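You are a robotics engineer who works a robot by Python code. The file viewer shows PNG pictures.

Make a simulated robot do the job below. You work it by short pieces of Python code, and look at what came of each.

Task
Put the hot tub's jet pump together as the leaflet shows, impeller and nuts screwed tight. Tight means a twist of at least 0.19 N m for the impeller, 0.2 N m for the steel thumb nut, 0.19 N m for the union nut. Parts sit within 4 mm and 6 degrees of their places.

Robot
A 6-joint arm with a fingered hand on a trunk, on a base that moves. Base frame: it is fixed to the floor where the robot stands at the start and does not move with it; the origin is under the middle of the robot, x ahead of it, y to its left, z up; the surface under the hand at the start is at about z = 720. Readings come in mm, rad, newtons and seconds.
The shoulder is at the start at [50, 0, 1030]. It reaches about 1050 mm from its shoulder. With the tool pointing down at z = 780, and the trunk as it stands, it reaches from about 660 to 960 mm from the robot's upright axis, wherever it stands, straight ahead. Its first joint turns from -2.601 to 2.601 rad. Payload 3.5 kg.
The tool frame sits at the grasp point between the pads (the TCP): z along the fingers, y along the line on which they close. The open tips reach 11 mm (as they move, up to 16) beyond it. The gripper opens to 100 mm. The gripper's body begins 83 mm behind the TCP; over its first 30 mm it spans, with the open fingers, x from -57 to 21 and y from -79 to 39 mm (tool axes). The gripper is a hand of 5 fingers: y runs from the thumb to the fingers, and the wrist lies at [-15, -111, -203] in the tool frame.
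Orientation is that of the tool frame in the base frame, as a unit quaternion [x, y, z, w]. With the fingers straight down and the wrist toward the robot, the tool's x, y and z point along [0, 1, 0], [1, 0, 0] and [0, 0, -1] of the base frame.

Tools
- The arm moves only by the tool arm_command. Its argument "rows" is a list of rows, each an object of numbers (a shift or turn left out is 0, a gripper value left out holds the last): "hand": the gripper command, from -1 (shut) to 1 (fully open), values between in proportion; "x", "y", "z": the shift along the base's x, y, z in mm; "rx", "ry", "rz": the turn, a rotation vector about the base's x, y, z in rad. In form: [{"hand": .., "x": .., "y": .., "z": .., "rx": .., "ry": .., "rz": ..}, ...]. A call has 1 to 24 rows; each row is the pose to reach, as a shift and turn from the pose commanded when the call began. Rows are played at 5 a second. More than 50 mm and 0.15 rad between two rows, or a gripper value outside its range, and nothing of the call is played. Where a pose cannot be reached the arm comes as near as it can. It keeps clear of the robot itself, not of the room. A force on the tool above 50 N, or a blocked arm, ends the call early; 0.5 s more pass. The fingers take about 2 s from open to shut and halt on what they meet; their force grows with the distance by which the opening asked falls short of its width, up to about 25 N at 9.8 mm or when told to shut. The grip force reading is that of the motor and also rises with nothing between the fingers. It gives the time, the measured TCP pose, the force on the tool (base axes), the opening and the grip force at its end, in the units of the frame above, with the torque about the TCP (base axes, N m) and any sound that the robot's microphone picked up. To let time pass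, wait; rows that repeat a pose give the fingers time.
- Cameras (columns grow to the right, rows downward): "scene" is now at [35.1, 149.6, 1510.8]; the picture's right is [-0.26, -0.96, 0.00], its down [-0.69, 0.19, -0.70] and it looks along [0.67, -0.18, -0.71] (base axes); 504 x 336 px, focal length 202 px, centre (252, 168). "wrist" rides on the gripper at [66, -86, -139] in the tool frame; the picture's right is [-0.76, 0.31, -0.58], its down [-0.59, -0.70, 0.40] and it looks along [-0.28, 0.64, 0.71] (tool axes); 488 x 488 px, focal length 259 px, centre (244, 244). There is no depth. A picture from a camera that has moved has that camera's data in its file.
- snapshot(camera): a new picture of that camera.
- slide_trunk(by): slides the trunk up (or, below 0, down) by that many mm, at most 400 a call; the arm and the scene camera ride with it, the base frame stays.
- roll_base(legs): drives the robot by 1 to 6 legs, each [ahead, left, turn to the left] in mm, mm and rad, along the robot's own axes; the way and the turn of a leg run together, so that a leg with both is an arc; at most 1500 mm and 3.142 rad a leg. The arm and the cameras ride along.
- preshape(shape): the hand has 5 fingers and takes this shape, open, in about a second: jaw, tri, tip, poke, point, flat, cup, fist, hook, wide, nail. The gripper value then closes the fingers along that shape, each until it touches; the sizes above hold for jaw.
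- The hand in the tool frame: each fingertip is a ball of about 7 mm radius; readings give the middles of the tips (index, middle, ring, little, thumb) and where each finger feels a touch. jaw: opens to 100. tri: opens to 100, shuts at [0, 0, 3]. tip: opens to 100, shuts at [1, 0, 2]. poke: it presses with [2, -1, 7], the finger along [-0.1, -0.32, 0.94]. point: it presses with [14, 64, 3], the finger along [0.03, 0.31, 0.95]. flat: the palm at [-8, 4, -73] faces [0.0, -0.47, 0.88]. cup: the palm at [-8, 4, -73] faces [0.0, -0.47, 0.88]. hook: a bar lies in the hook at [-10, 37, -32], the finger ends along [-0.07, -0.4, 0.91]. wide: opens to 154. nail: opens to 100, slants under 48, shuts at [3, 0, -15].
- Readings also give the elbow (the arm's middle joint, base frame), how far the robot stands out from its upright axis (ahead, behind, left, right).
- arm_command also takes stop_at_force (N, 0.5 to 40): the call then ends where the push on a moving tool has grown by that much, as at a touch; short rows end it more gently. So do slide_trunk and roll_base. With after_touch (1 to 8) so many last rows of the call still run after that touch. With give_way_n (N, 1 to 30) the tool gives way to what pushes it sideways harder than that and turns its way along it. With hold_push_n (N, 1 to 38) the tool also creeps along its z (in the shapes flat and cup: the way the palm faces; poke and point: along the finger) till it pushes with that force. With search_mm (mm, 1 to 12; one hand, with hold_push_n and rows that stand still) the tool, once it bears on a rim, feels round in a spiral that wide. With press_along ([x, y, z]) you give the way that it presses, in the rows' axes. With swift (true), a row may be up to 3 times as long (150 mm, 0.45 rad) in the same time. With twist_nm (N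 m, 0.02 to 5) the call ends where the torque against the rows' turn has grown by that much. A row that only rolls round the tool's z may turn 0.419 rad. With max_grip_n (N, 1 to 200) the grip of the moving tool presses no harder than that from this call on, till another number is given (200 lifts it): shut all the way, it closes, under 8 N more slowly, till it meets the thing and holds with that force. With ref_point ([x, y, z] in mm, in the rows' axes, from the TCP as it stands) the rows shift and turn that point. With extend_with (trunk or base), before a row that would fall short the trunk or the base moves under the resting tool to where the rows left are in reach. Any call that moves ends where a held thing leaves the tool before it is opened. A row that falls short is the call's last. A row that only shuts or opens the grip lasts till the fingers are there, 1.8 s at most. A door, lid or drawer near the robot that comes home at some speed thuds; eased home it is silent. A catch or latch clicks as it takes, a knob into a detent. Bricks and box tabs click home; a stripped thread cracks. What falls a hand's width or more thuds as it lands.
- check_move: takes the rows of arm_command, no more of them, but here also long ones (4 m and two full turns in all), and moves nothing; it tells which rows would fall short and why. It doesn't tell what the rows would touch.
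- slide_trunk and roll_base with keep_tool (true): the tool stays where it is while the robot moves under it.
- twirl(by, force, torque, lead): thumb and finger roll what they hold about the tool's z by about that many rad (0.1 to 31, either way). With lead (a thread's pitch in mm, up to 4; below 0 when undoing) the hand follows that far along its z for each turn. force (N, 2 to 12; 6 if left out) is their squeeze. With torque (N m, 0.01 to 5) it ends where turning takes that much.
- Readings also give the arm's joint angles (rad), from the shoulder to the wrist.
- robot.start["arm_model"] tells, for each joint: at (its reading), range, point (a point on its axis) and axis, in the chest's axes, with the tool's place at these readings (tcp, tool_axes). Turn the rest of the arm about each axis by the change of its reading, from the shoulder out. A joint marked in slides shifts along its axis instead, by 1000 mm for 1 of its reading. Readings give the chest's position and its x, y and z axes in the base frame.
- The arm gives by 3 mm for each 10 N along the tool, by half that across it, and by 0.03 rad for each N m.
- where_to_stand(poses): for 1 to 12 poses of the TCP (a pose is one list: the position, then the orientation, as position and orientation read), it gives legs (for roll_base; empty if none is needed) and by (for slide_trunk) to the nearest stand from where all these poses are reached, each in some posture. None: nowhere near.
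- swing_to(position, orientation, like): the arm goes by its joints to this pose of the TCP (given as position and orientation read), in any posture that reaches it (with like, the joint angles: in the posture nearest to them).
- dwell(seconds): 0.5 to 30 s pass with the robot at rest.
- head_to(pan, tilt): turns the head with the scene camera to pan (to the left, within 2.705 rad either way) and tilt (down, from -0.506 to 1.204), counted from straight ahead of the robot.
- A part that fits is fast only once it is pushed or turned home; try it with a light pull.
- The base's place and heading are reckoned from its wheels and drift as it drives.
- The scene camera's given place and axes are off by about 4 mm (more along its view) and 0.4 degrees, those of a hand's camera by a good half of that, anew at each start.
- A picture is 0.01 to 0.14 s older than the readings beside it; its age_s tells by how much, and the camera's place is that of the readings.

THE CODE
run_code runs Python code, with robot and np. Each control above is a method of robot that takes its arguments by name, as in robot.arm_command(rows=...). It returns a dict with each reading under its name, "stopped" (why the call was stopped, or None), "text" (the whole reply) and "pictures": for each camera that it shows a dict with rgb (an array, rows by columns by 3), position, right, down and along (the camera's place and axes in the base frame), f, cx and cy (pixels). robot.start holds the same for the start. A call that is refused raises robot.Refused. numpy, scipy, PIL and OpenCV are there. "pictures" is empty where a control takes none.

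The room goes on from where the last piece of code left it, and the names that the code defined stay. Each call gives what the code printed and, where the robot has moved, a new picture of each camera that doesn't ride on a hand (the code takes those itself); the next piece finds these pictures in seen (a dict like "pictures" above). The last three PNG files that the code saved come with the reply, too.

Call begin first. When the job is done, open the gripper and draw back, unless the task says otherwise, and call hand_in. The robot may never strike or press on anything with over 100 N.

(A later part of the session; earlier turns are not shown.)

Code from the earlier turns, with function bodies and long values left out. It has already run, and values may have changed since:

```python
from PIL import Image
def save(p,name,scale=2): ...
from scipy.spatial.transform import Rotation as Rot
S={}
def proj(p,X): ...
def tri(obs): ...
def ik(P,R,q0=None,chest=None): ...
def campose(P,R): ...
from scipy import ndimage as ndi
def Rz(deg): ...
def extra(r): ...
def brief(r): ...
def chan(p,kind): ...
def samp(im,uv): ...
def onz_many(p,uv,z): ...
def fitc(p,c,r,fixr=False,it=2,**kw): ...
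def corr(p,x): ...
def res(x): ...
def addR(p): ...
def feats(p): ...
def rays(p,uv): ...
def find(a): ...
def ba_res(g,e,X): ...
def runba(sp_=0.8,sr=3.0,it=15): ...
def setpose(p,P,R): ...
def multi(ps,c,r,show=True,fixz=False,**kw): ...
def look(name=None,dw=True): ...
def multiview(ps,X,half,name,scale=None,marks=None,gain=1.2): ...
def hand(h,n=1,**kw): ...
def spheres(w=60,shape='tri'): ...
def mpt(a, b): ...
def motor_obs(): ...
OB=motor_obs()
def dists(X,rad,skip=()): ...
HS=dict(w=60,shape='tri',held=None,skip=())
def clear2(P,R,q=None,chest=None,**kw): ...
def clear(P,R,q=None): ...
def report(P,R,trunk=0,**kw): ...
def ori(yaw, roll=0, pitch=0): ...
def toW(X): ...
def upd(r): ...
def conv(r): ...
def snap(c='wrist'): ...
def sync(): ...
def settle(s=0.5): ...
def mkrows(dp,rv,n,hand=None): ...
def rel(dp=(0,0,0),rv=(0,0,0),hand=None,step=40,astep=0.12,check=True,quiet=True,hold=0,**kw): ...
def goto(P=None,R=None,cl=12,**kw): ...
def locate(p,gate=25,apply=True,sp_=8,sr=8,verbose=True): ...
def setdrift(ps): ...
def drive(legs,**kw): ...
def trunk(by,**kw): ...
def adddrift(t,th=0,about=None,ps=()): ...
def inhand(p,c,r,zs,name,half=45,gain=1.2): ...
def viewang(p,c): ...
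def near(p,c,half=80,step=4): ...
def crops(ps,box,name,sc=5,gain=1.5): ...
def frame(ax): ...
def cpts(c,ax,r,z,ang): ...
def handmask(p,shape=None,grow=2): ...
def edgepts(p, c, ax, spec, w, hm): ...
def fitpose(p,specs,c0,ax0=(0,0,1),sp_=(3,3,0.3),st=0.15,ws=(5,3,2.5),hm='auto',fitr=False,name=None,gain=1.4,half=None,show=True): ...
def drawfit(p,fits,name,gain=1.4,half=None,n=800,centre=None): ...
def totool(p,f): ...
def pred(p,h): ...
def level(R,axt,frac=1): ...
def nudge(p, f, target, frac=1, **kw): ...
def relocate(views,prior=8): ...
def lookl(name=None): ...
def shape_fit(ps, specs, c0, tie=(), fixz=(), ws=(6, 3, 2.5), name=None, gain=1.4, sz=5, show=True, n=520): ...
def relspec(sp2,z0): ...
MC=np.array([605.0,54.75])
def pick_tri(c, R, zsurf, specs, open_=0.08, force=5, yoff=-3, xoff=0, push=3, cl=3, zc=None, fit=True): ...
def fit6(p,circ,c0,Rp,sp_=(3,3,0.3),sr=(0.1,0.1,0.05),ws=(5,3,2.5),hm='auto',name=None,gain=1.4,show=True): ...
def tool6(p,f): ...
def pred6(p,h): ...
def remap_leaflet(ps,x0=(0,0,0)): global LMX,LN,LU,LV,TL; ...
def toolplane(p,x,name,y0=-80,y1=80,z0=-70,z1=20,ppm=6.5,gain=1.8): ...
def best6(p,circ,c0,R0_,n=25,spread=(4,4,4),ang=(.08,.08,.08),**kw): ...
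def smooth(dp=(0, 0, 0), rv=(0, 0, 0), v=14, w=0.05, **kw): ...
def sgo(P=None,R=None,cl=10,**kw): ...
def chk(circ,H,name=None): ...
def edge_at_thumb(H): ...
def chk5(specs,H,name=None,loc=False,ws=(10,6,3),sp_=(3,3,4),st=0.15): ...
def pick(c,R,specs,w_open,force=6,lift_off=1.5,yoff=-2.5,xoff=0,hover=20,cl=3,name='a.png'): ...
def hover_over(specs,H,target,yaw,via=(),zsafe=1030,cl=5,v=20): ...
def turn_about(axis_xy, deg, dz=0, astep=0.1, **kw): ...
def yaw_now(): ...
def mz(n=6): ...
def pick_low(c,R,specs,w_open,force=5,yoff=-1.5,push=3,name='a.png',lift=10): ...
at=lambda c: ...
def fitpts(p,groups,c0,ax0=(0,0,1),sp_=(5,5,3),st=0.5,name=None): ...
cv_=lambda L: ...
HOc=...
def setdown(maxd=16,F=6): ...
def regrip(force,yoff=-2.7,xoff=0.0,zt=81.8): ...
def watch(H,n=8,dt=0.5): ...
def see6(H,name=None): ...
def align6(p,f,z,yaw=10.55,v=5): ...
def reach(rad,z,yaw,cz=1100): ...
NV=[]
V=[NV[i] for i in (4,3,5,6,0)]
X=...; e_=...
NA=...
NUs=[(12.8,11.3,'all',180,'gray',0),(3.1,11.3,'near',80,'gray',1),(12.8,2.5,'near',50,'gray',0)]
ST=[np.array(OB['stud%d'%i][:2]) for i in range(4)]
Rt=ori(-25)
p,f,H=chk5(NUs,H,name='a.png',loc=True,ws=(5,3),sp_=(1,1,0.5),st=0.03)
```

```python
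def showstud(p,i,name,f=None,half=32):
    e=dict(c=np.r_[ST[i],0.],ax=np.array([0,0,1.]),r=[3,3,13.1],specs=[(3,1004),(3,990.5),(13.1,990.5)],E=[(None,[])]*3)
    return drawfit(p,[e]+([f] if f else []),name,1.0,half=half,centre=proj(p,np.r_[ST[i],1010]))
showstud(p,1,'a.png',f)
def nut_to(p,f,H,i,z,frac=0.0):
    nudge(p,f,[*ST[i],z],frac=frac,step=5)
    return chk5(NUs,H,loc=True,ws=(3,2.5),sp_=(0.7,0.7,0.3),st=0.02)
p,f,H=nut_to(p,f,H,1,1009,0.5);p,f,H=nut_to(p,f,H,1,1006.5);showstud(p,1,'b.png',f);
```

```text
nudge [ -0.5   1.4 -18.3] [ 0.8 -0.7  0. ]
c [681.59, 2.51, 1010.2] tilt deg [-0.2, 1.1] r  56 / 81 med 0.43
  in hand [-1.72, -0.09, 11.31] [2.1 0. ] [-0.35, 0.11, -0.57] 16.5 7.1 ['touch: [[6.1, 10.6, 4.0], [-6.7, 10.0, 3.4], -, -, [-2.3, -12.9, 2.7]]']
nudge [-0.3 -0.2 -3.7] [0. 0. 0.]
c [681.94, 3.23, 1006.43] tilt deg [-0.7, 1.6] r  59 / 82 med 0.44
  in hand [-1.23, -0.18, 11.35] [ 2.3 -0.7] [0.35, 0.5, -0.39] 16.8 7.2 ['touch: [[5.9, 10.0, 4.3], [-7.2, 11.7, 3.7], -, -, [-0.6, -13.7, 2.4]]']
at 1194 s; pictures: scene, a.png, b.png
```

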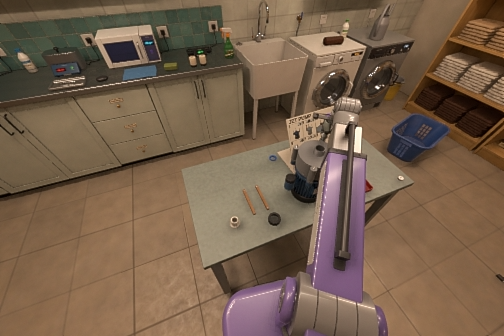

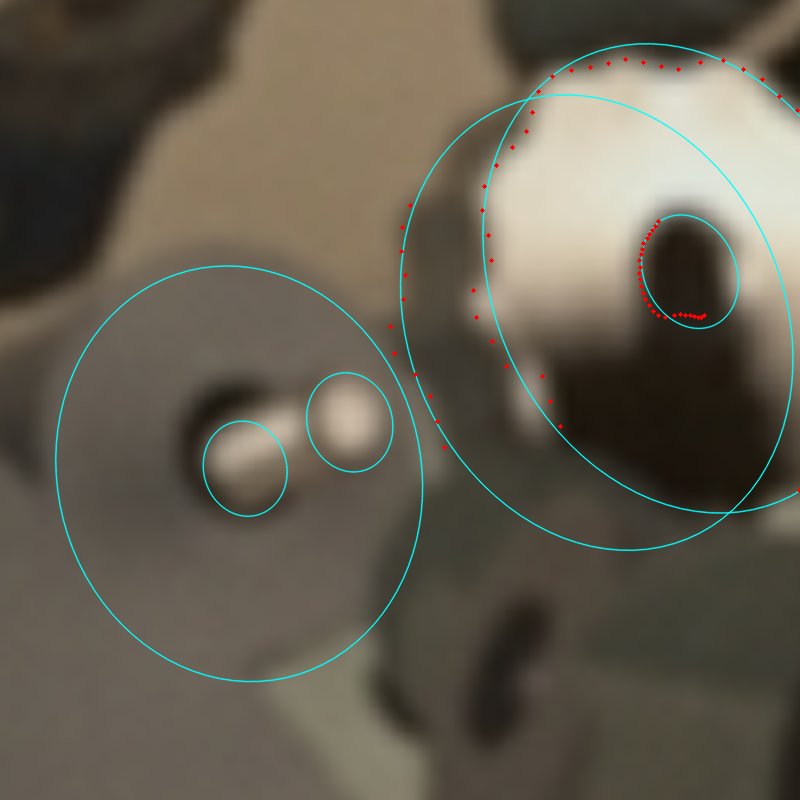

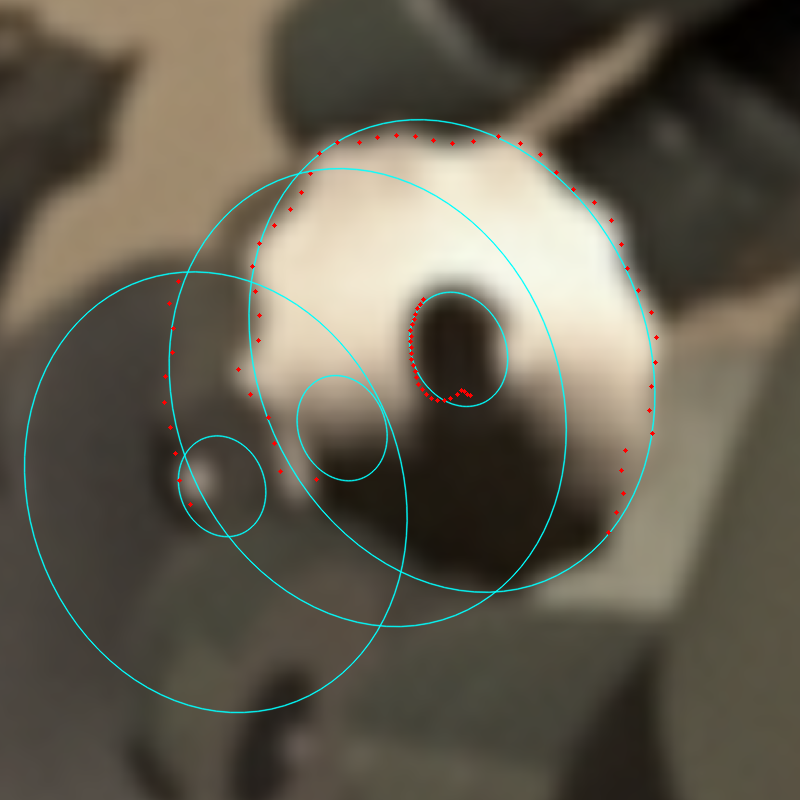

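```python
rel([-0.7,-0.7,0]);settle()
r=rel([0,0,-8],step=0.5,stop_at_force=2);brief(r)
p,f,H=chk5(NUs,H,loc=True,ws=(3,2.5),sp_=(0.7,0.7,0.5),st=0.02);showstud(p,1,'a.png',f);print(mz(3))
```

```text
t 1197.5 pos [ 679.2    2.9 1015.5] F [1.1, 0.2, 0.4] M [-0.01, -0.01, -0.03] w 17.3 g 6.7 stop stopped in row 10: the force on the tool changed by as much as was asked; the commanded pose now lies on the row's line, as far along as the tool got ['touch: [[6.4, 11.2, 3.6], [-7.1, 10.9, 3.2], -, -, [-1.6, -13.4, 2.9]]', "stopped in row 10: the force on the tool changed by as much as was asked; the commanded pose now lies on the row's line, as far along as the tool got"]
t 1197.5 pos [ 679.2    2.9 1015.5] F [1.1, 0.2, 0.4] M [-0.01, -0.01, -0.03] w 17.3 g 6.7 stop stopped in row 10: the force on the tool changed by as much as was asked; the commanded pose now lies on the row's line, as far along as the tool got ['touch: [[6.4, 11.2, 3.6], [-7.1, 10.9, 3.2], -, -, [-1.6, -13.4, 2.9]]', "stopped in row 10: the force on the tool changed by as much as was asked; the commanded pose now lies on the row's line, as far along as the tool got"]
c [680.75, 1.59, 1004.22] tilt deg [-0.9, 1.2] r  67 / 86 med 0.28
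  in hand [-1.67, 0.36, 11.08] [ 2.  -0.6] [1.42, -0.29, 0.82] 16.9 7.2 ['touch: [[6.3, 10.3, 4.2], [-6.4, 10.4, 3.3], -, -, [-1.6, -12.5, 2.4]]']
(array([-0., -0., -0.]), array([ 1.2, -0.2,  0.3]))
at 1200 s; pictures: scene, a.png
```

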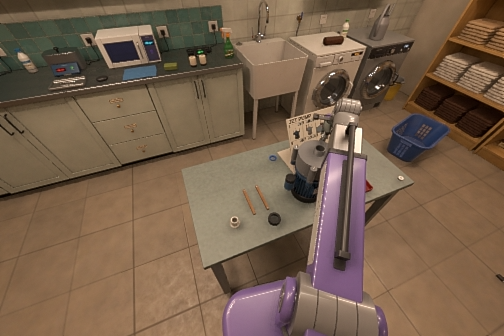

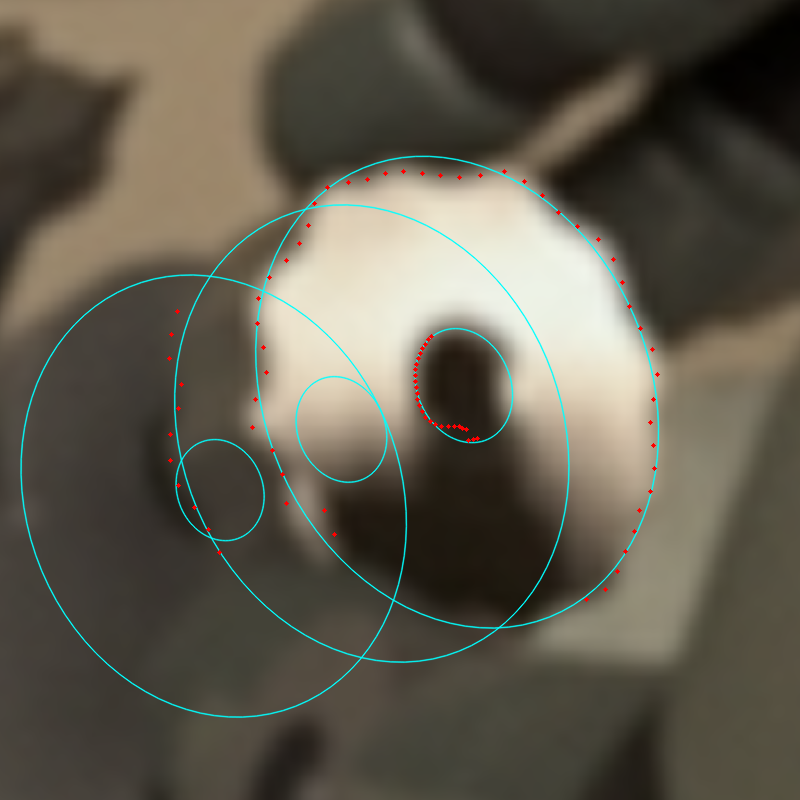

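```python
rel([0.7,0.1,0]);print(mz(2))
r=rel([0,0,-4],step=0.4,stop_at_force=2);brief(r)
p,f,H=chk5(NUs,H,loc=True,ws=(3,2.5),sp_=(0.7,0.7,0.5),st=0.02);showstud(p,1,'a.png',f);print(mz(3))
```

```text
(array([-0.,  0.,  0.]), array([ 0.5,  0.3, -0.3]))
t 1203.3 pos [ 682.1    3.4 1012.2] F [0.4, -0.1, -0.4] M [0.01, -0.05, 0.01] w 17.1 g 6.8 stop None ['touch: [[5.5, 9.8, 5.2], [-7.2, 11.2, 2.5], -, -, [-1.9, -14.0, 3.2]]']
c [681.39, 1.69, 999.93] tilt deg [-1.4, 1.7] r  63 / 84 med 0.31
  in hand [-1.52, -0.05, 11.23] [ 2.1 -1.3] [-0.22, -0.34, -0.37] 17.1 6.8 ['touch: [[6.5, 9.6, 4.3], [-6.8, 10.8, 2.6], -, -, [-2.2, -13.8, 2.4]]']
(array([0., 0., 0.]), array([ 0.2,  0.1, -0.4]))
at 1205 s; pictures: scene, a.png
```

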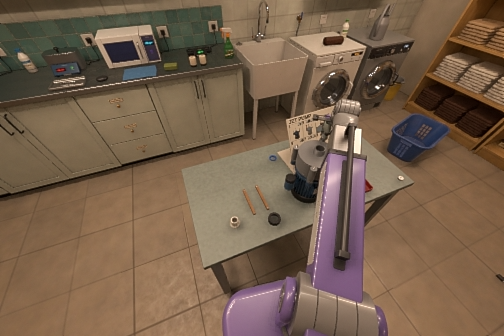

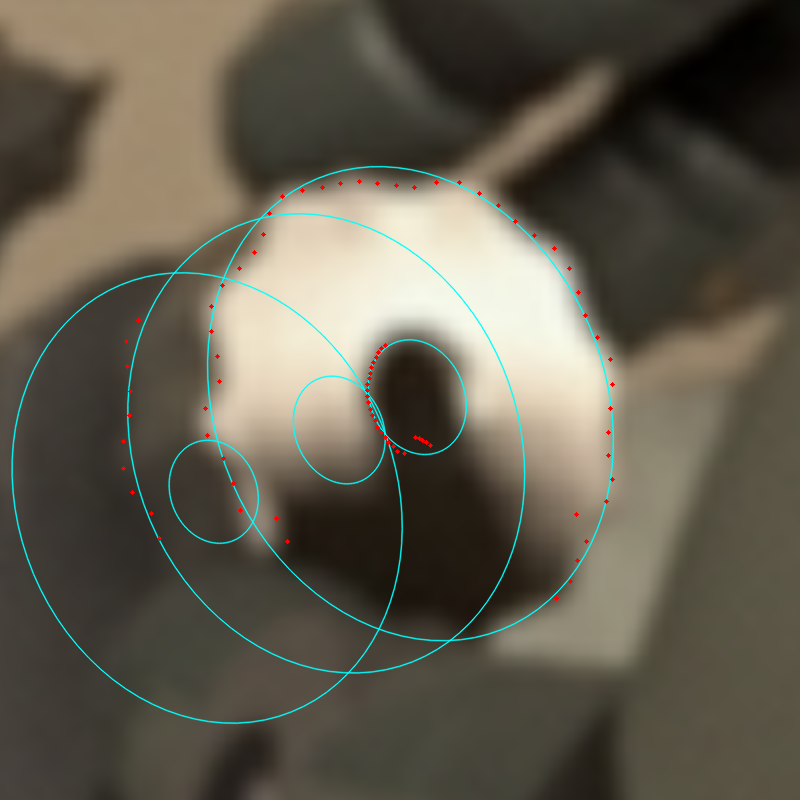

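```python
r=rel([0,0,-7],step=0.4,stop_at_force=2);brief(r)
p,f,H=chk5(NUs,H,loc=True,ws=(3,2.5),sp_=(0.7,0.7,0.5),st=0.02);showstud(p,1,'a.png',f);print(mz(3))
```

```text
t 1206.6 pos [ 680.7    3.7 1009.3] F [2.5, -0.8, -0.1] M [0.0, 0.01, 0.0] w 17.1 g 7.2 stop stopped in row 4: the force on the tool changed by as much as was asked; the commanded pose now lies on the row's line, as far along as the tool got ['touch: [[6.7, 10.0, 4.4], [-6.4, 11.1, 2.9], -, -, [-0.9, -12.6, 2.8]]', "stopped in row 4: the force on the tool changed by as much as was asked; the commanded pose now lies on the row's line, as far along as the tool got"]
t 1206.6 pos [ 680.7    3.7 1009.3] F [2.5, -0.8, -0.1] M [0.0, 0.01, 0.0] w 17.1 g 7.2 stop stopped in row 4: the force on the tool changed by as much as was asked; the commanded pose now lies on the row's line, as far along as the tool got ['touch: [[6.7, 10.0, 4.4], [-6.4, 11.1, 2.9], -, -, [-0.9, -12.6, 2.8]]', "stopped in row 4: the force on the tool changed by as much as was asked; the commanded pose now lies on the row's line, as far along as the tool got"]
c [682.0, 1.84, 997.66] tilt deg [-1.5, 1.8] r  66 / 85 med 0.35
  in hand [-1.38, 0.29, 11.22] [ 2.1 -1.5] [1.49, -0.13, -0.25] 17.1 7.2 ['touch: [[5.5, 10.3, 3.8], [-7.0, 11.1, 3.3], -, -, [-0.4, -13.1, 3.4]]']
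(array([-0., -0.,  0.]), array([ 1.7, -0.6, -0.5]))
at 1209 s; pictures: scene, a.png
```

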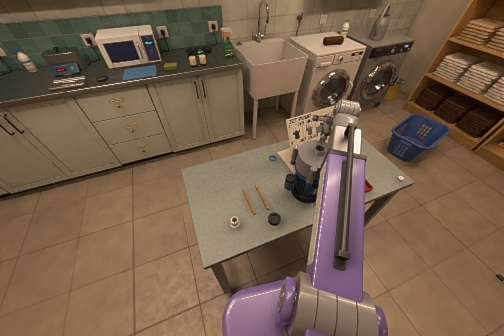

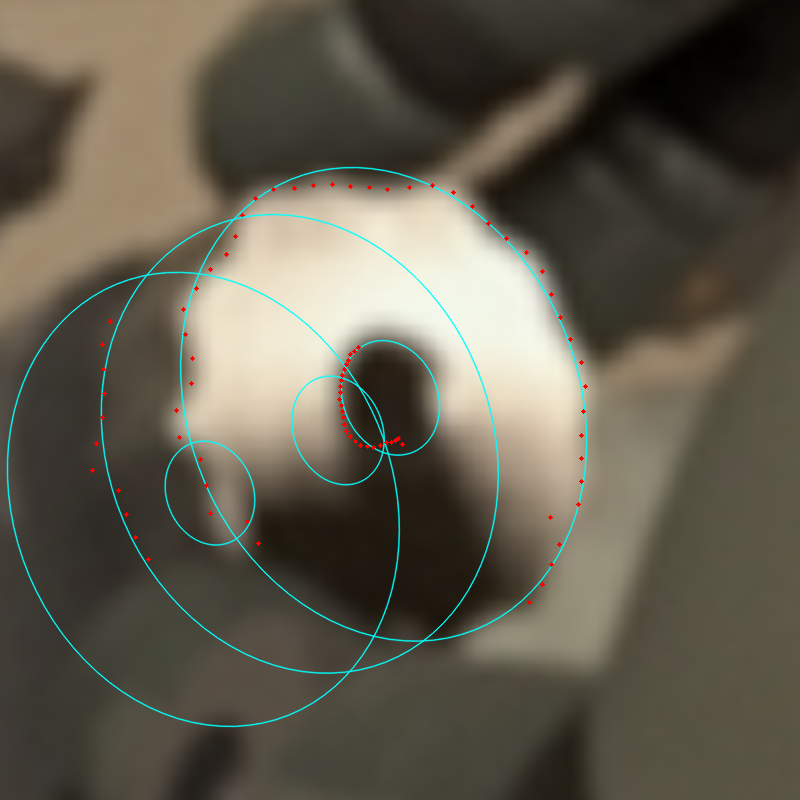

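```python
rel([0.7,-0.25,0]);print(mz(2))
r=rel([0,0,-5],step=0.3,stop_at_force=2.5);brief(r)
p,f,H=chk5(NUs,H,loc=True,ws=(3,2.5),sp_=(0.7,0.7,0.5),st=0.02);showstud(p,1,'a.png',f);print(mz(3))
```

```text
(array([-0., -0., -0.]), array([ 0.2,  0.1, -0.5]))
t 1212.1 pos [ 681.6    4.5 1007.1] F [1.9, 0.1, -2.7] M [0.05, 0.01, 0.03] w 16.8 g 7.2 stop stopped in row 8: the force on the tool changed by as much as was asked; the commanded pose now lies on the row's line, as far along as the tool got ['touch: [[5.5, 10.1, 4.4], [-7.0, 11.2, 2.8], -, -, [-1.8, -13.5, 3.1]]', "stopped in row 8: the force on the tool changed by as much as was asked; the commanded pose now lies on the row's line, as far along as the tool got"]
t 1212.1 pos [ 681.6    4.5 1007.1] F [1.9, 0.1, -2.7] M [0.05, 0.01, 0.03] w 16.8 g 7.2 stop stopped in row 8: the force on the tool changed by as much as was asked; the commanded pose now lies on the row's line, as far along as the tool got ['touch: [[5.5, 10.1, 4.4], [-7.0, 11.2, 2.8], -, -, [-1.8, -13.5, 3.1]]', "stopped in row 8: the force on the tool changed by as much as was asked; the commanded pose now lies on the row's line, as far along as the tool got"]
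c [682.31, 2.05, 996.52] tilt deg [-1.6, 1.7] r  57 / 83 med 0.41
  in hand [-1.62, 0.1, 11.21] [ 2.1 -1.6] [0.88, 0.34, -1.61] 16.8 7.0 ['touch: [[6.8, 10.0, 4.0], [-7.3, 10.7, 3.4], -, -, [-2.0, -12.8, 3.7]]']
(array([-0.,  0.,  0.]), array([ 0.7,  0. , -1.2]))
at 1214 s; pictures: scene, a.png
```

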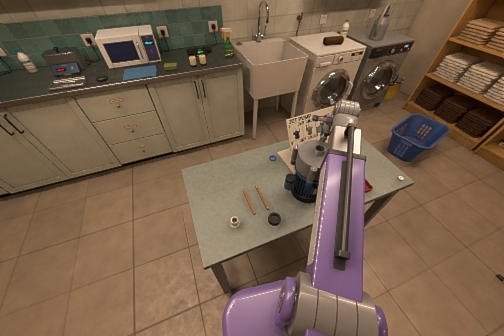

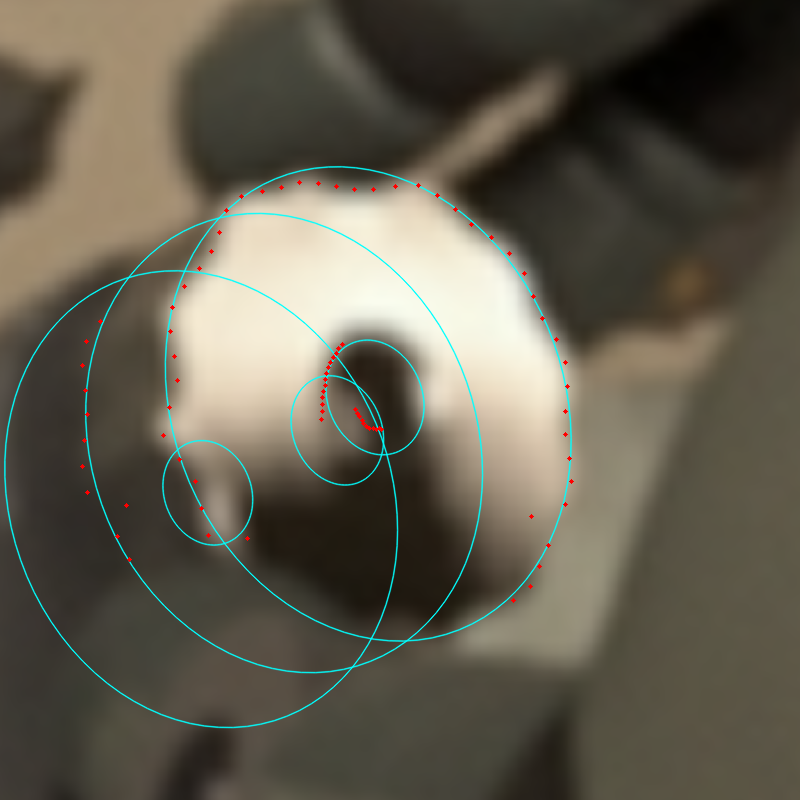

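```python
r=rel([0.3,0,-3],step=0.3,stop_at_force=3);brief(r);print(mz(2))
p,f,H=chk5(NUs,H,loc=True,ws=(3,2.5),sp_=(0.7,0.7,0.5),st=0.02)
ax_=(S['cp']+S['cR'].apply(H[0]))[:2];print(ax_,yaw_now())
for y in (-60,-80): report(S['cp'],ori(y))
turn_about(ax_,-45,dz=-0.15,astep=0.08,twist_nm=0.15);print(mz(3))
p,f,H=chk5(NUs,H,loc=True,ws=(3,2.5),sp_=(0.7,0.7,0.5),st=0.02);showstud(p,1,'a.png',f);
```

```text
t 1216.5 pos [ 681.9    4.  1006.6] F [-0.9, 1.5, 2.7] M [0.0, 0.01, 0.02] w 16.8 g 6.8 stop stopped in row 9: the force on the tool changed by as much as was asked; the commanded pose now lies on the row's line, as far along as the tool got ['touch: [[6.8, 9.8, 4.5], [-6.6, 11.2, 2.5], -, -, [-0.2, -14.3, 2.6]]', "stopped in row 9: the force on the tool changed by as much as was asked; the commanded pose now lies on the row's line, as far along as the tool got"]
t 1216.5 pos [ 681.9    4.  1006.6] F [-0.9, 1.5, 2.7] M [0.0, 0.01, 0.02] w 16.8 g 6.8 stop stopped in row 9: the force on the tool changed by as much as was asked; the commanded pose now lies on the row's line, as far along as the tool got ['touch: [[6.8, 9.8, 4.5], [-6.6, 11.2, 2.5], -, -, [-0.2, -14.3, 2.6]]', "stopped in row 9: the force on the tool changed by as much as was asked; the commanded pose now lies on the row's line, as far along as the tool got"]
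(array([0. , 0. , 0.1]), array([-1.5,  1.5,  1.2]))
c [682.46, 1.59, 996.1] tilt deg [-1.4, 1.9] r  52 / 78 med 0.49
  in hand [-1.6, 0.04, 11.27] [ 2.2 -1.5] [-0.88, 1.7, 1.4] 16.7 7.1 ['touch: [[6.3, 10.5, 4.6], [-7.0, 11.4, 2.7], -, -, [-0.6, -14.5, 3.1]]']
[681.5   2.7] -24.787783228533325
[ 681.9    4.  1006.6] q [0.36, 1.76, 0.0, 0.09, -0.41, -1.26, 0.72] err 0.0 [('stud1', -12), ('ear1', 1), ('housing', 3), ('impeller', 32)]
[ 681.9    4.  1006.6] q [0.31, 1.75, 0.0, 0.12, -0.57, -1.44, 1.07] err 0.0 [('stud1', -12), ('ear1', 1), ('housing', 3), ('impeller', 35)]
t 1220.3 pos [ 683.6    2.6 1008.2] F [-3.1, 0.3, -1.4] M [0.01, 0.03, 0.01] w 16.7 g 6.8 stop None ['touch: [[4.9, 9.7, 3.7], [-6.5, 11.0, 2.6], -, -, [-2.6, -13.6, 3.7]]']
(array([0., 0., 0.]), array([-2.3,  0.6, -1.5]))
c [681.47, 1.63, 996.07] tilt deg [-1.2, 2.1] r  38 / 82 med 0.86
  in hand [-2.75, -0.73, 11.31] [ 0.6 -1.6] [-2.44, 0.36, -1.39] 17.2 6.8 ['touch: [[5.7, 9.5, 3.7], [-7.9, 10.6, 2.9], -, -, [-1.0, -13.1, 2.4]]']
at 1222 s; pictures: scene, a.png
```

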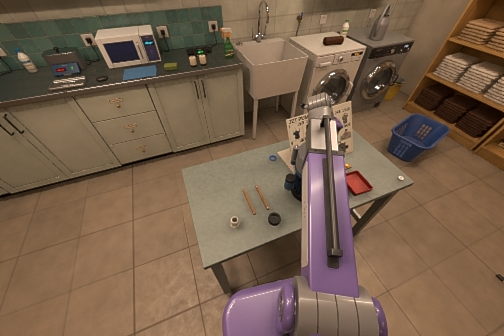

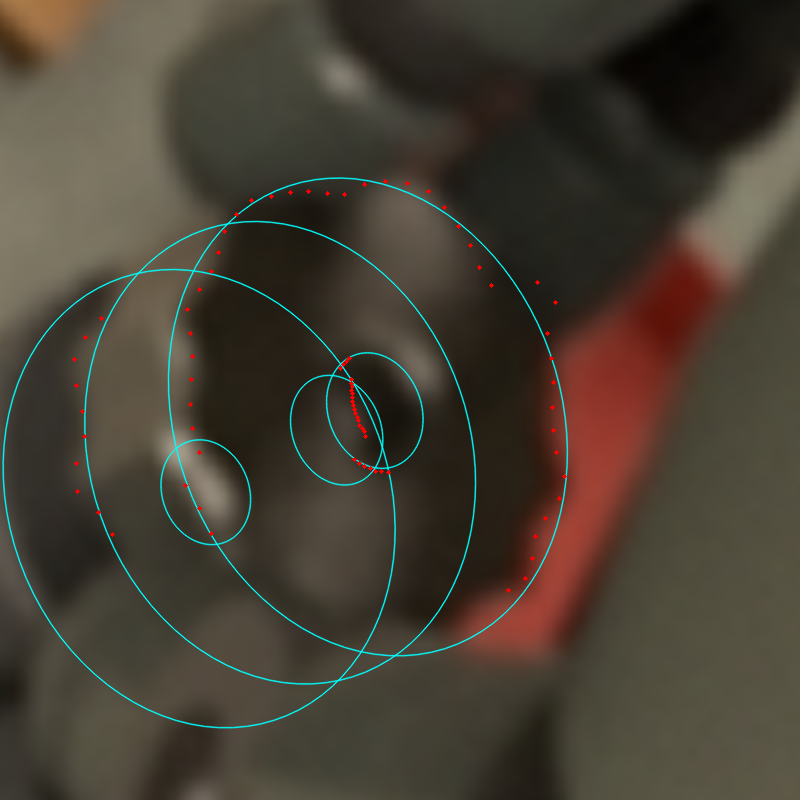

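```python
hand(-0.25,4,max_grip_n=200);settle();HS['held']=None;HS['w']=38;rel([0,0,32],step=8)
goto(np.r_[ST[1],1040],ori(-25),cl=4)
upd(robot.preshape(shape='tip'));HS['shape']='tip';hand(-0.26,3);settle();sync()
def nutz(i,name=None,z0=996,loc=True):
    p=lookl() if loc else look();f=fitpose(p,NUs,[*ST[i],z0],sp_=(0.5,0.5,4),st=0.005,ws=(5,3,2.5))
    if name: showstud(p,i,name,f)
    return p,f
p,f=nutz(1,'a.png');save(p,'b.png');print(S['r']['fingertips'],totool(p,f)[0])
```

```text
c [681.22, 2.46, 996.75] tilt deg [-0.0, 0.0] r  64 / 84 med 0.59
[[-0.4, 26.4, 3.9], [-8.8, -12.0, -31.8], [-23.7, -15.6, -41.0], [-32.5, -15.9, -49.5], [0.6, -26.9, 2.4]] [ 1.4 -1.7 43.9]
at 1233 s; pictures: scene, a.png, b.png
```

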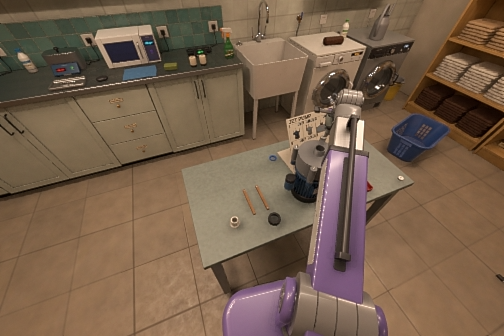

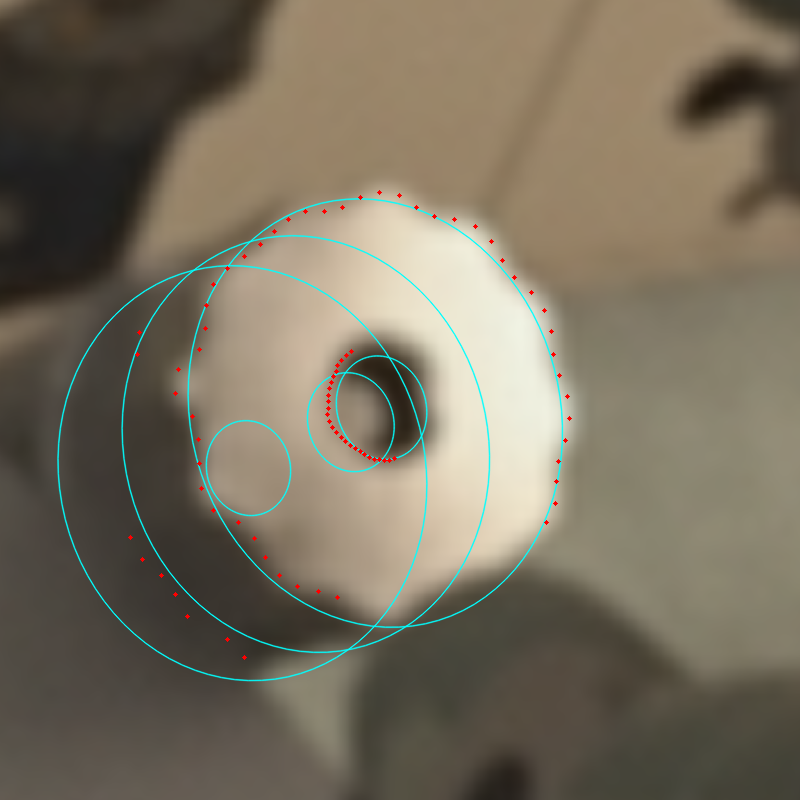

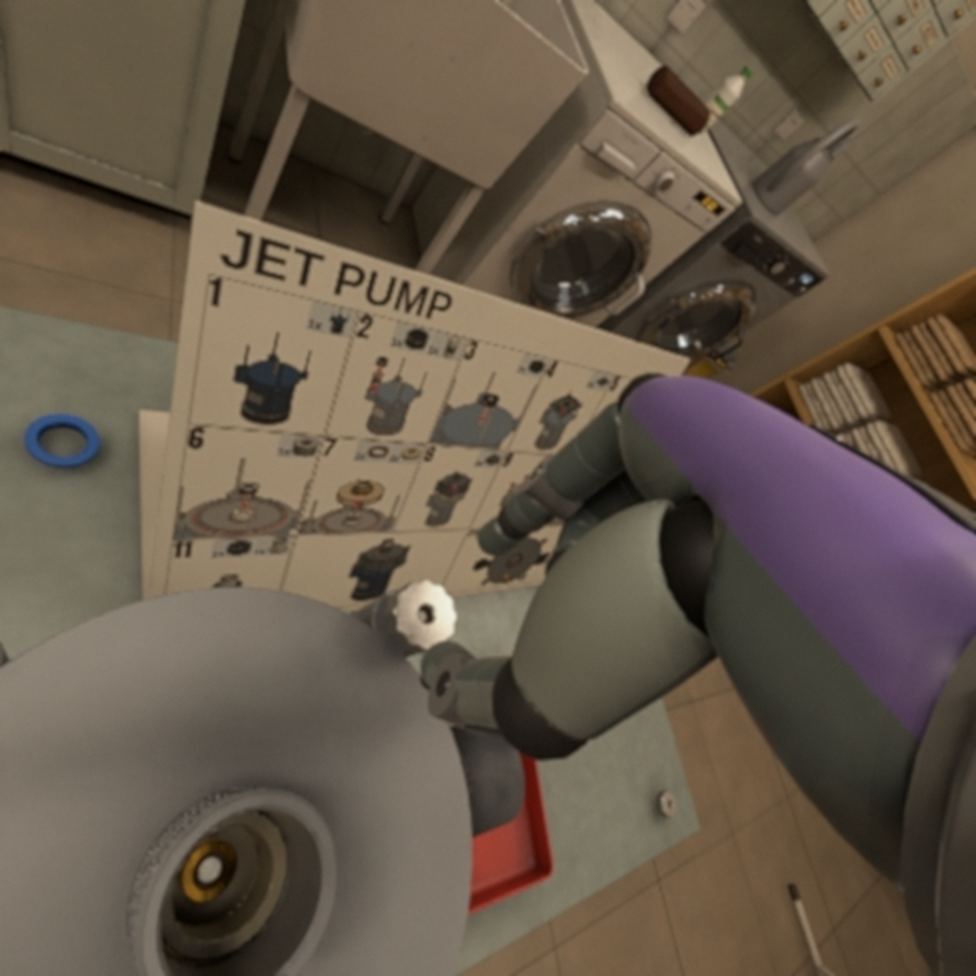

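```python
def centre_on(p,f,tx,ty,zt,step=8):
    h=totool(p,f)[0];d=p['Rt'].apply(h-[tx,ty,zt]);rel([d[0],d[1],0]);r=rel([0,0,d[2]],step=step,stop_at_force=3);settle();return r
centre_on(p,f,0.4,-0.3,11.5);print(S['cp'])
r=upd(robot.twirl(by=15,force=6,torque=0.12,lead=1.0));print(r['text'][:600]);settle();sync()
hand(-0.26,3);rel([0,0,25],step=8);p,f=nutz(1,'a.png',994)
```

```text
[ 680.6    1.8 1009.7]
time: 1304.1
position: [681.8, 13.4, 1005.2]
orientation: [0.735, 0.678, -0.002, -0.002]
ft_force: [-0.1, -0.5, 0.3]
moment: [0.04, 0.0, 0.02]
gripper_width: 44.2
grip_force: 0.0
shape: tip
fingertips: [[0.0, 28.6, 4.1], [-8.3, -11.6, -32.3], [-23.8, -17.5, -41.1], [-33.8, -14.7, -49.5], [-0.4, -30.3, 2.7]]
joint angles: [0.553, 1.761, 0.0, 0.093, 0.286, -1.185, -0.483]
elbow: [488.0, 58.0, 1191.2]
trunk travel left (down, up): [-595.0, 115.0]
robot x, y, heading: [37.0, 293.3, 0.014]
stands out: [684.0, 345.0, 319.0, 356.0]
chest position: [36.7, 294.0, 1100.0]
chest axes: [[0.9999, 0.0173, -
c [681.32, 2.86, 993.15] tilt deg [0.0, 0.1] r  56 / 102 med 0.68
at 1307 s; pictures: scene, a.png
```

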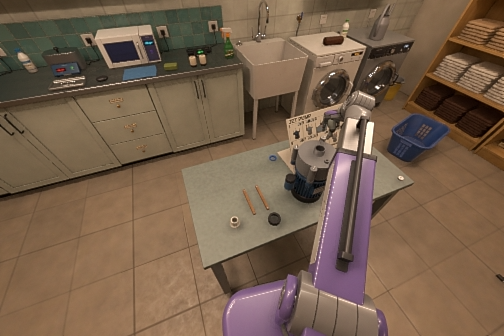

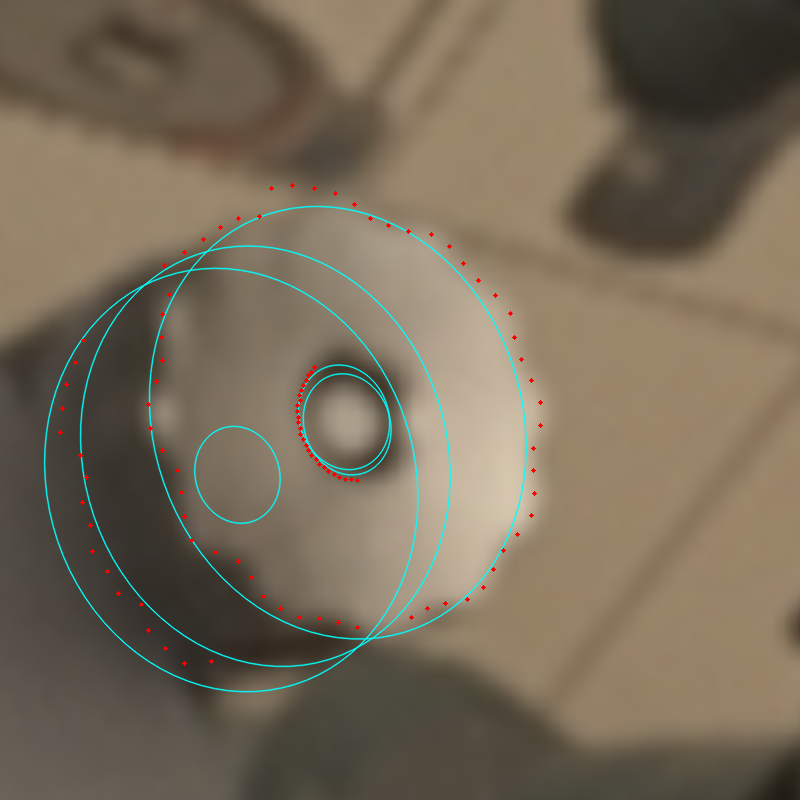

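```python
print(r['text'][600:]); print(yaw_now(),S['cp'])
```

```text
0.0006], [-0.0173, 0.9999, 0.0], [0.0006, 0.0, 1.0]]
head pan, tilt: [-0.202, 0.85]
fingers rolled: 14.783
strokes: 22
stopped: the twist at the wrist rose to the torque asked for
-5.481819377970537 [ 679.9    0.6 1030.2]
at 1307 s; pictures: none, as the robot has not moved
```

```python
goto([690,40,1070],ori(-25),cl=4)
SV=[]
for P,y,t in [([700,90,1000],-60,-35),([720,40,985],-70,-20)]:
    R=ori(y)*Rot.from_rotvec([np.radians(t),0,0]);report(P,R);print(P+R.apply([66,-86,-139]))
```

```text
[ 700.   90. 1000.] q [0.06, 1.57, 0.0, 0.02, -1.2, -1.03, 1.37] err 0.0 [('stud0', 3), ('ear0', 4), ('housing', 8), ('hinlet', 32)]
[ 682.1  253.1 1064.5]
[720.  40. 985.] q [0.17, 1.64, 0.0, 0.09, -0.91, -1.19, 1.22] err 0.0 [('housing', 11), ('stud1', 21), ('ear1', 27), ('ear0', 33)]
[ 738.1  183.2 1086.2]
at 1309 s; pictures: scene
```

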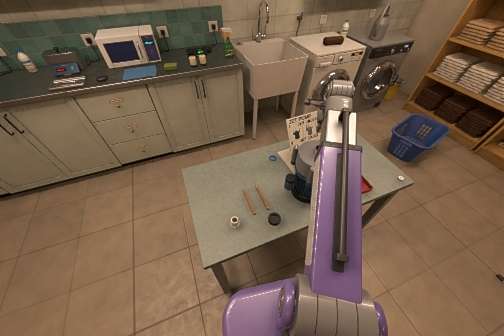

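```python
def viewsearch(X,cands,n=6,minel=3,maxel=16,cl=15):
    out=[];hm=handmask(p);dm=ndi.distance_transform_edt(hm==0);ch=(np.array(S['r']['chest position']),np.array(S['r']['chest axes']).T)
    for P,R in cands:
        c=campose(P,R);d=np.array(X)-c['position'];el=np.degrees(np.arctan2(-d[2],np.hypot(*d[:2])))
        if not minel<el<maxel or d@c['along']<50: continue
        u=proj(c,np.array(X,float))
        if u.min()<30 or u.max()>458 or dm[int(u[1]),int(u[0])]<25: continue
        if min(clear2(P,R).values())<cl: continue
        out.append((d@c['along'],P,R,el,u))
    out.sort(key=lambda a:a[0]);res=[]
    for o in out[:150]:
        q,e=ik(o[1],o[2])
        if e<0.5 and min(clear2(o[1],o[2],q).values())>cl:
            res.append(o);print(round(o[0]),o[1],np.degrees(o[2].as_rotvec()).round(0),round(o[3]),o[4])
            if len(res)>=n: break
    return res
cands=[(np.array([x,y,z],float),ori(yw)*Rot.from_rotvec([np.radians(t),0,0])) for x in range(690,830,30) for y in range(0,220,30) for z in (900,930,960,990) for yw in (-90,-70,-50,-30) for t in (0,-15,-30)]
res=viewsearch([*ST[1],995],cands)
```

```text
219 [750. 150. 900.] [180.   0.   0.] 9 [420.7 166. ]
228 [780. 150. 900.] [180.   0.   0.] 9 [439.9 189.1]
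239 [750. 180. 900.] [180.   0.   0.] 8 [416.5 149.6]
241 [690. 210. 900.] [180.   0.   0.] 8 [376.1  89.8]
247 [780. 180. 900.] [180.   0.   0.] 8 [434.4 171.4]
250 [720. 210. 900.] [180.   0.   0.] 8 [395.2 113.5]
at 1309 s; pictures: none, as the robot has not moved
```

```python
goto([750,190,1060],ori(-85),cl=8);goto([750,160,900],ori(-88),cl=8)
p=look();g=fit6(p,HOc,[*MC,923.5],Rz(10.5),sp_=(2,2,2),sr=(.01,.01,.02),ws=(3,2.5))
e=dict(c=np.r_[ST[1],0.],ax=np.array([0,0,1.]),r=[12.8,13.1],specs=[(12.8,1001.8),(13.1,990.5)],E=[(None,[])]*2)
a=drawfit(p,[e],None,1.5,half=32,centre=proj(p,np.r_[ST[1],996]),n=700);e['E']=[(None,[])]*2;e2=dict(e);e2['r']=[0,0]
b=drawfit(p,[e2],None,1.5,half=32,centre=proj(p,np.r_[ST[1],996]),n=700);Image.fromarray(np.hstack([a,b])).save('a.png');save(p,'b.png')
```

```text
c [603.67, 55.35, 923.64] tilt [-0.0, 0.58] yaw 8.69 97 / 186 0.64
at 1314 s; pictures: scene, a.png, b.png
```

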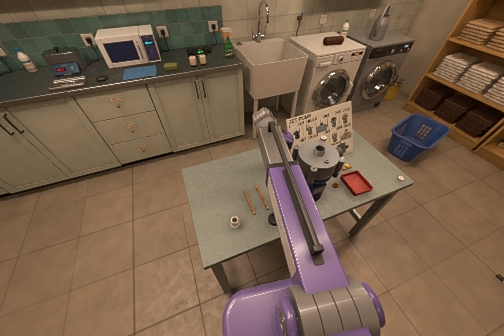

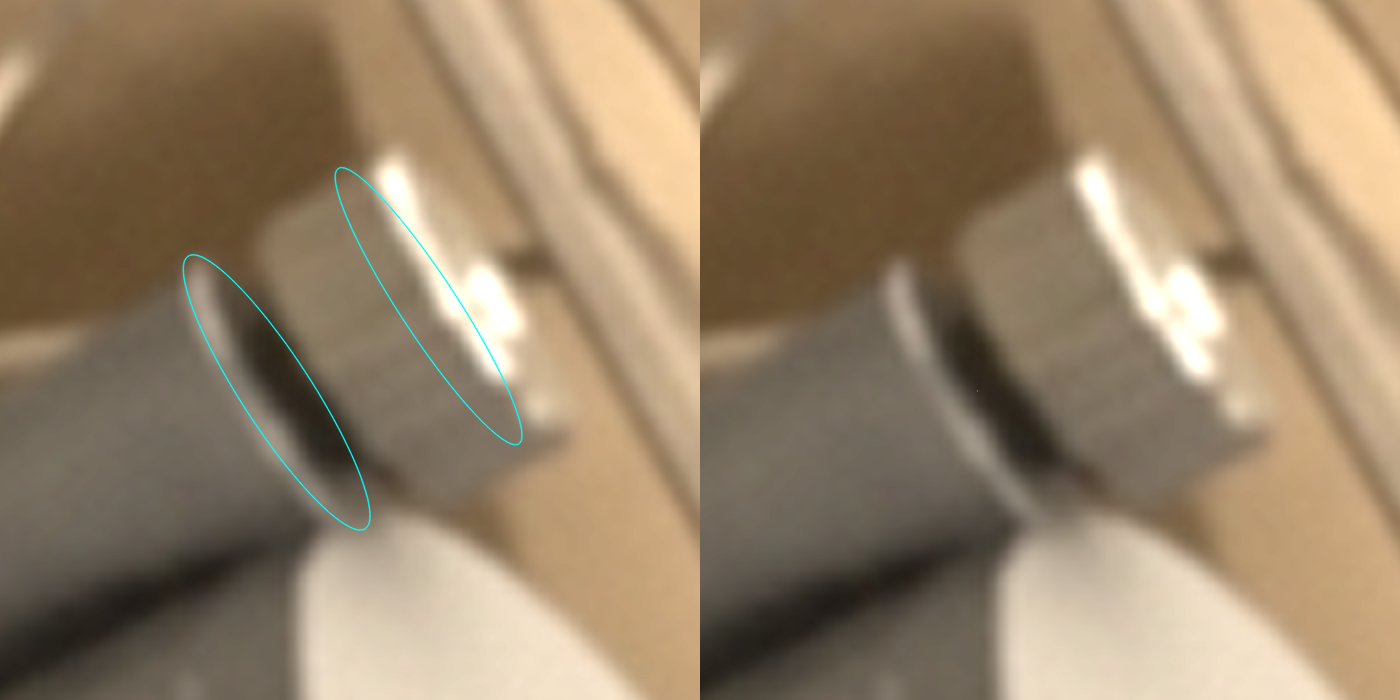

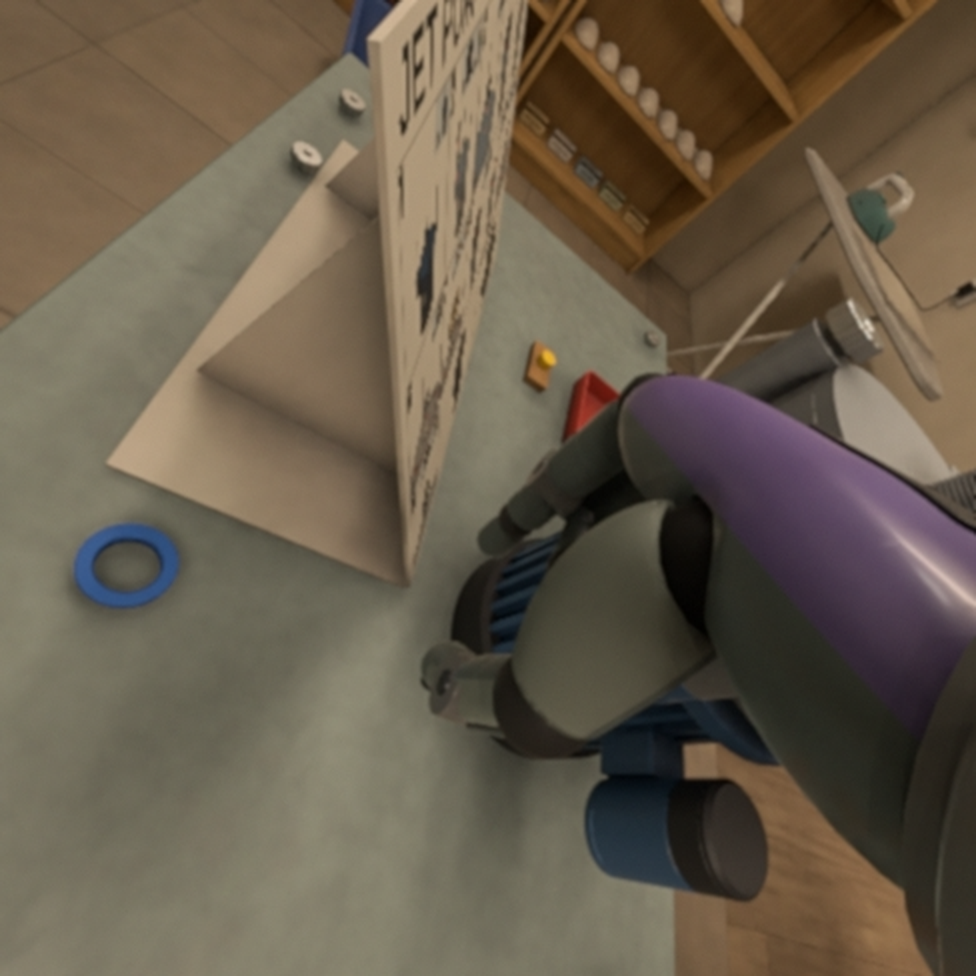

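```python
goto([750,190,1060],ori(-85),cl=8);goto(np.r_[ST[1],1050],ori(10),cl=4)
upd(robot.preshape(shape='tri'));HS['shape']='tri';hand(-0.24,3);settle();sync()
goto(np.r_[ST[1],1032],ori(10),cl=4)
p,f=nutz(1,'a.png',993.5)
centre_on(p,f,-0.6,-0.3,11.0);print(S['cp'],mz(2))
m0=mz(4)[0]
hand(-1,4,max_grip_n=15);settle();brief(S['r'])
ax_=(S['cp']+S['cR'].apply([-0.6,-0.3,0]))[:2]
np.set_printoptions(precision=3,suppress=True)
for k in range(5):
    turn_about(ax_,-4,astep=0.035);m,F=mz(4);print('   Mz',round(m[2]-m0[2],3),F.round(1))
    if m[2]-m0[2]>0.2: break
np.set_printoptions(precision=1,suppress=True)
```

```text
c [681.19, 2.55, 993.4] tilt deg [-0.0, 0.0] r  69 / 95 med 0.38
[ 680.4    4.  1004.6] (array([-0.,  0., -0.]), array([0.1, 0.1, 0.2]))
t 1333.3 pos [ 682.8    4.  1002.4] F [0.18, 1.32, 0.09] M [-0.02, -0.02, -0.01] w 17.8 g 10.7 stop None ['touch: [[5.9, 8.6, 4.3], [-8.1, 10.6, 4.1], -, -, [-0.8, -13.6, 3.1]]']
t 1334.2 pos [ 682.7    4.  1002.4] F [1.8, 3.5, 0.6] M [0.0, -0.03, 0.04] w 17.4 g 15.2 stop None ['touch: [[5.9, 8.8, 4.3], [-6.9, 10.9, 3.9], -, -, [-2.2, -12.8, 3.0]]']
   Mz 0.032 [2.2 3.4 0. ]
t 1336.9 pos [ 682.1    4.8 1004.9] F [1.7, 3.5, 1.7] M [0.04, -0.01, 0.09] w 17.7 g 15.0 stop None ['touch: [[6.6, 9.6, 3.3], [-7.7, 11.7, 4.3], -, -, [-2.5, -13.6, 3.5]]']
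   Mz 0.105 [2.4 2.9 1. ]
t 1339.8 pos [ 682.3    4.5 1004.6] F [1.7, 2.0, 1.2] M [0.01, -0.04, 0.11] w 16.6 g 15.3 stop None ['touch: [[7.2, 7.8, 2.7], [-8.7, 11.1, 3.2], -, -, [1.1, -12.7, 2.1]]']
   Mz 0.075 [2.6 2.5 0.2]
t 1342.7 pos [ 681.6    3.  1003.1] F [3.3, -0.5, 1.9] M [-0.02, -0.04, 0.0] w 10.8 g 14.8 stop None ['touch: [[8.0, 9.3, 2.9], [-8.2, 11.2, 2.8], -, -, [2.4, -12.2, 2.3]]']
   Mz 0.008 [-0.3 -1.9  2.5]
t 1345.6 pos [ 680.4    3.7 1004.7] F [-1.1, 0.5, 0.8] M [0.01, -0.02, 0.04] w 8.8 g 14.9 stop None ['touch: [[8.5, 9.3, 3.0], [-8.8, 10.1, 5.4], -, -, [-0.4, -12.0, 2.7]]']
   Mz 0.055 [-1.2  0.3  1.6]
at 1348 s; pictures: scene, a.png
```

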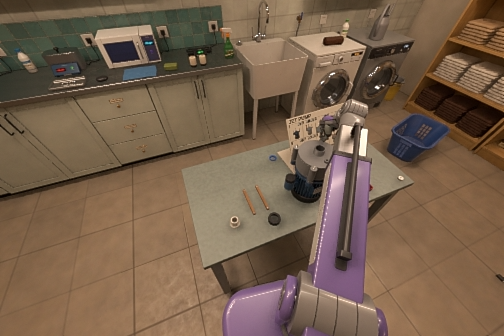

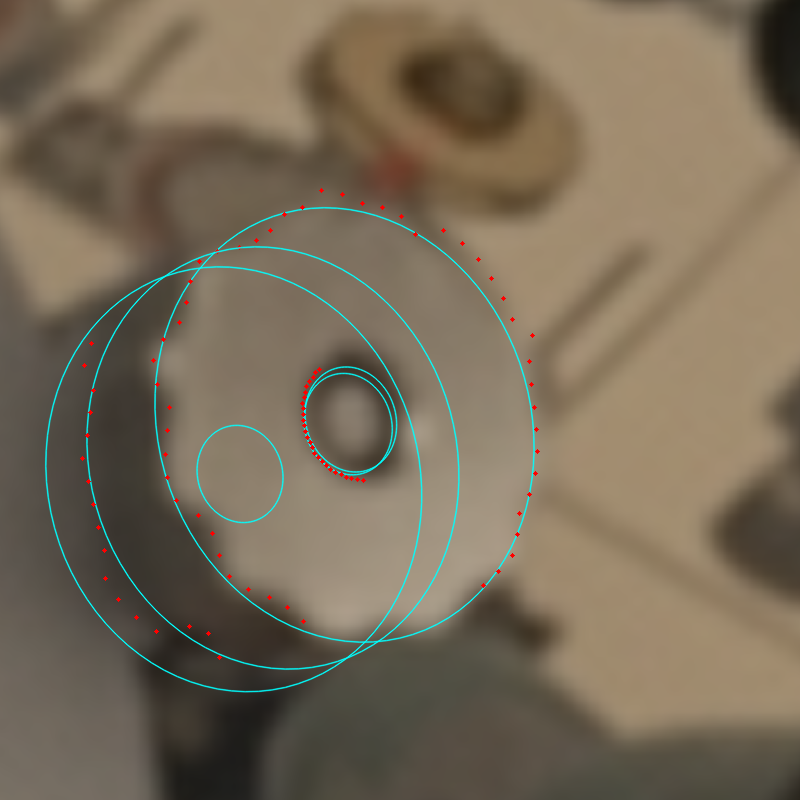

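```python
p=lookl();print(S['r']['fingertips'],p['Pt'],yaw_now(),S['cp']);showstud(p,1,'a.png',half=50);print(p['Rt'].inv().apply(np.r_[ST[1],1004.7]-p['Pt']))
```

```text
[[8.8, 9.7, 3.2], [-10.2, 10.2, 4.1], [-22.6, -18.8, -55.2], [-32.4, -17.9, -63.2], [-0.1, -13.6, 1.7]] [ 681.6    3.3 1004.2] -9.78321985287883 [ 680.6    3.9 1004.6]
[-1.1 -0.1 -0.5]
at 1348 s; pictures: scene, a.png
```

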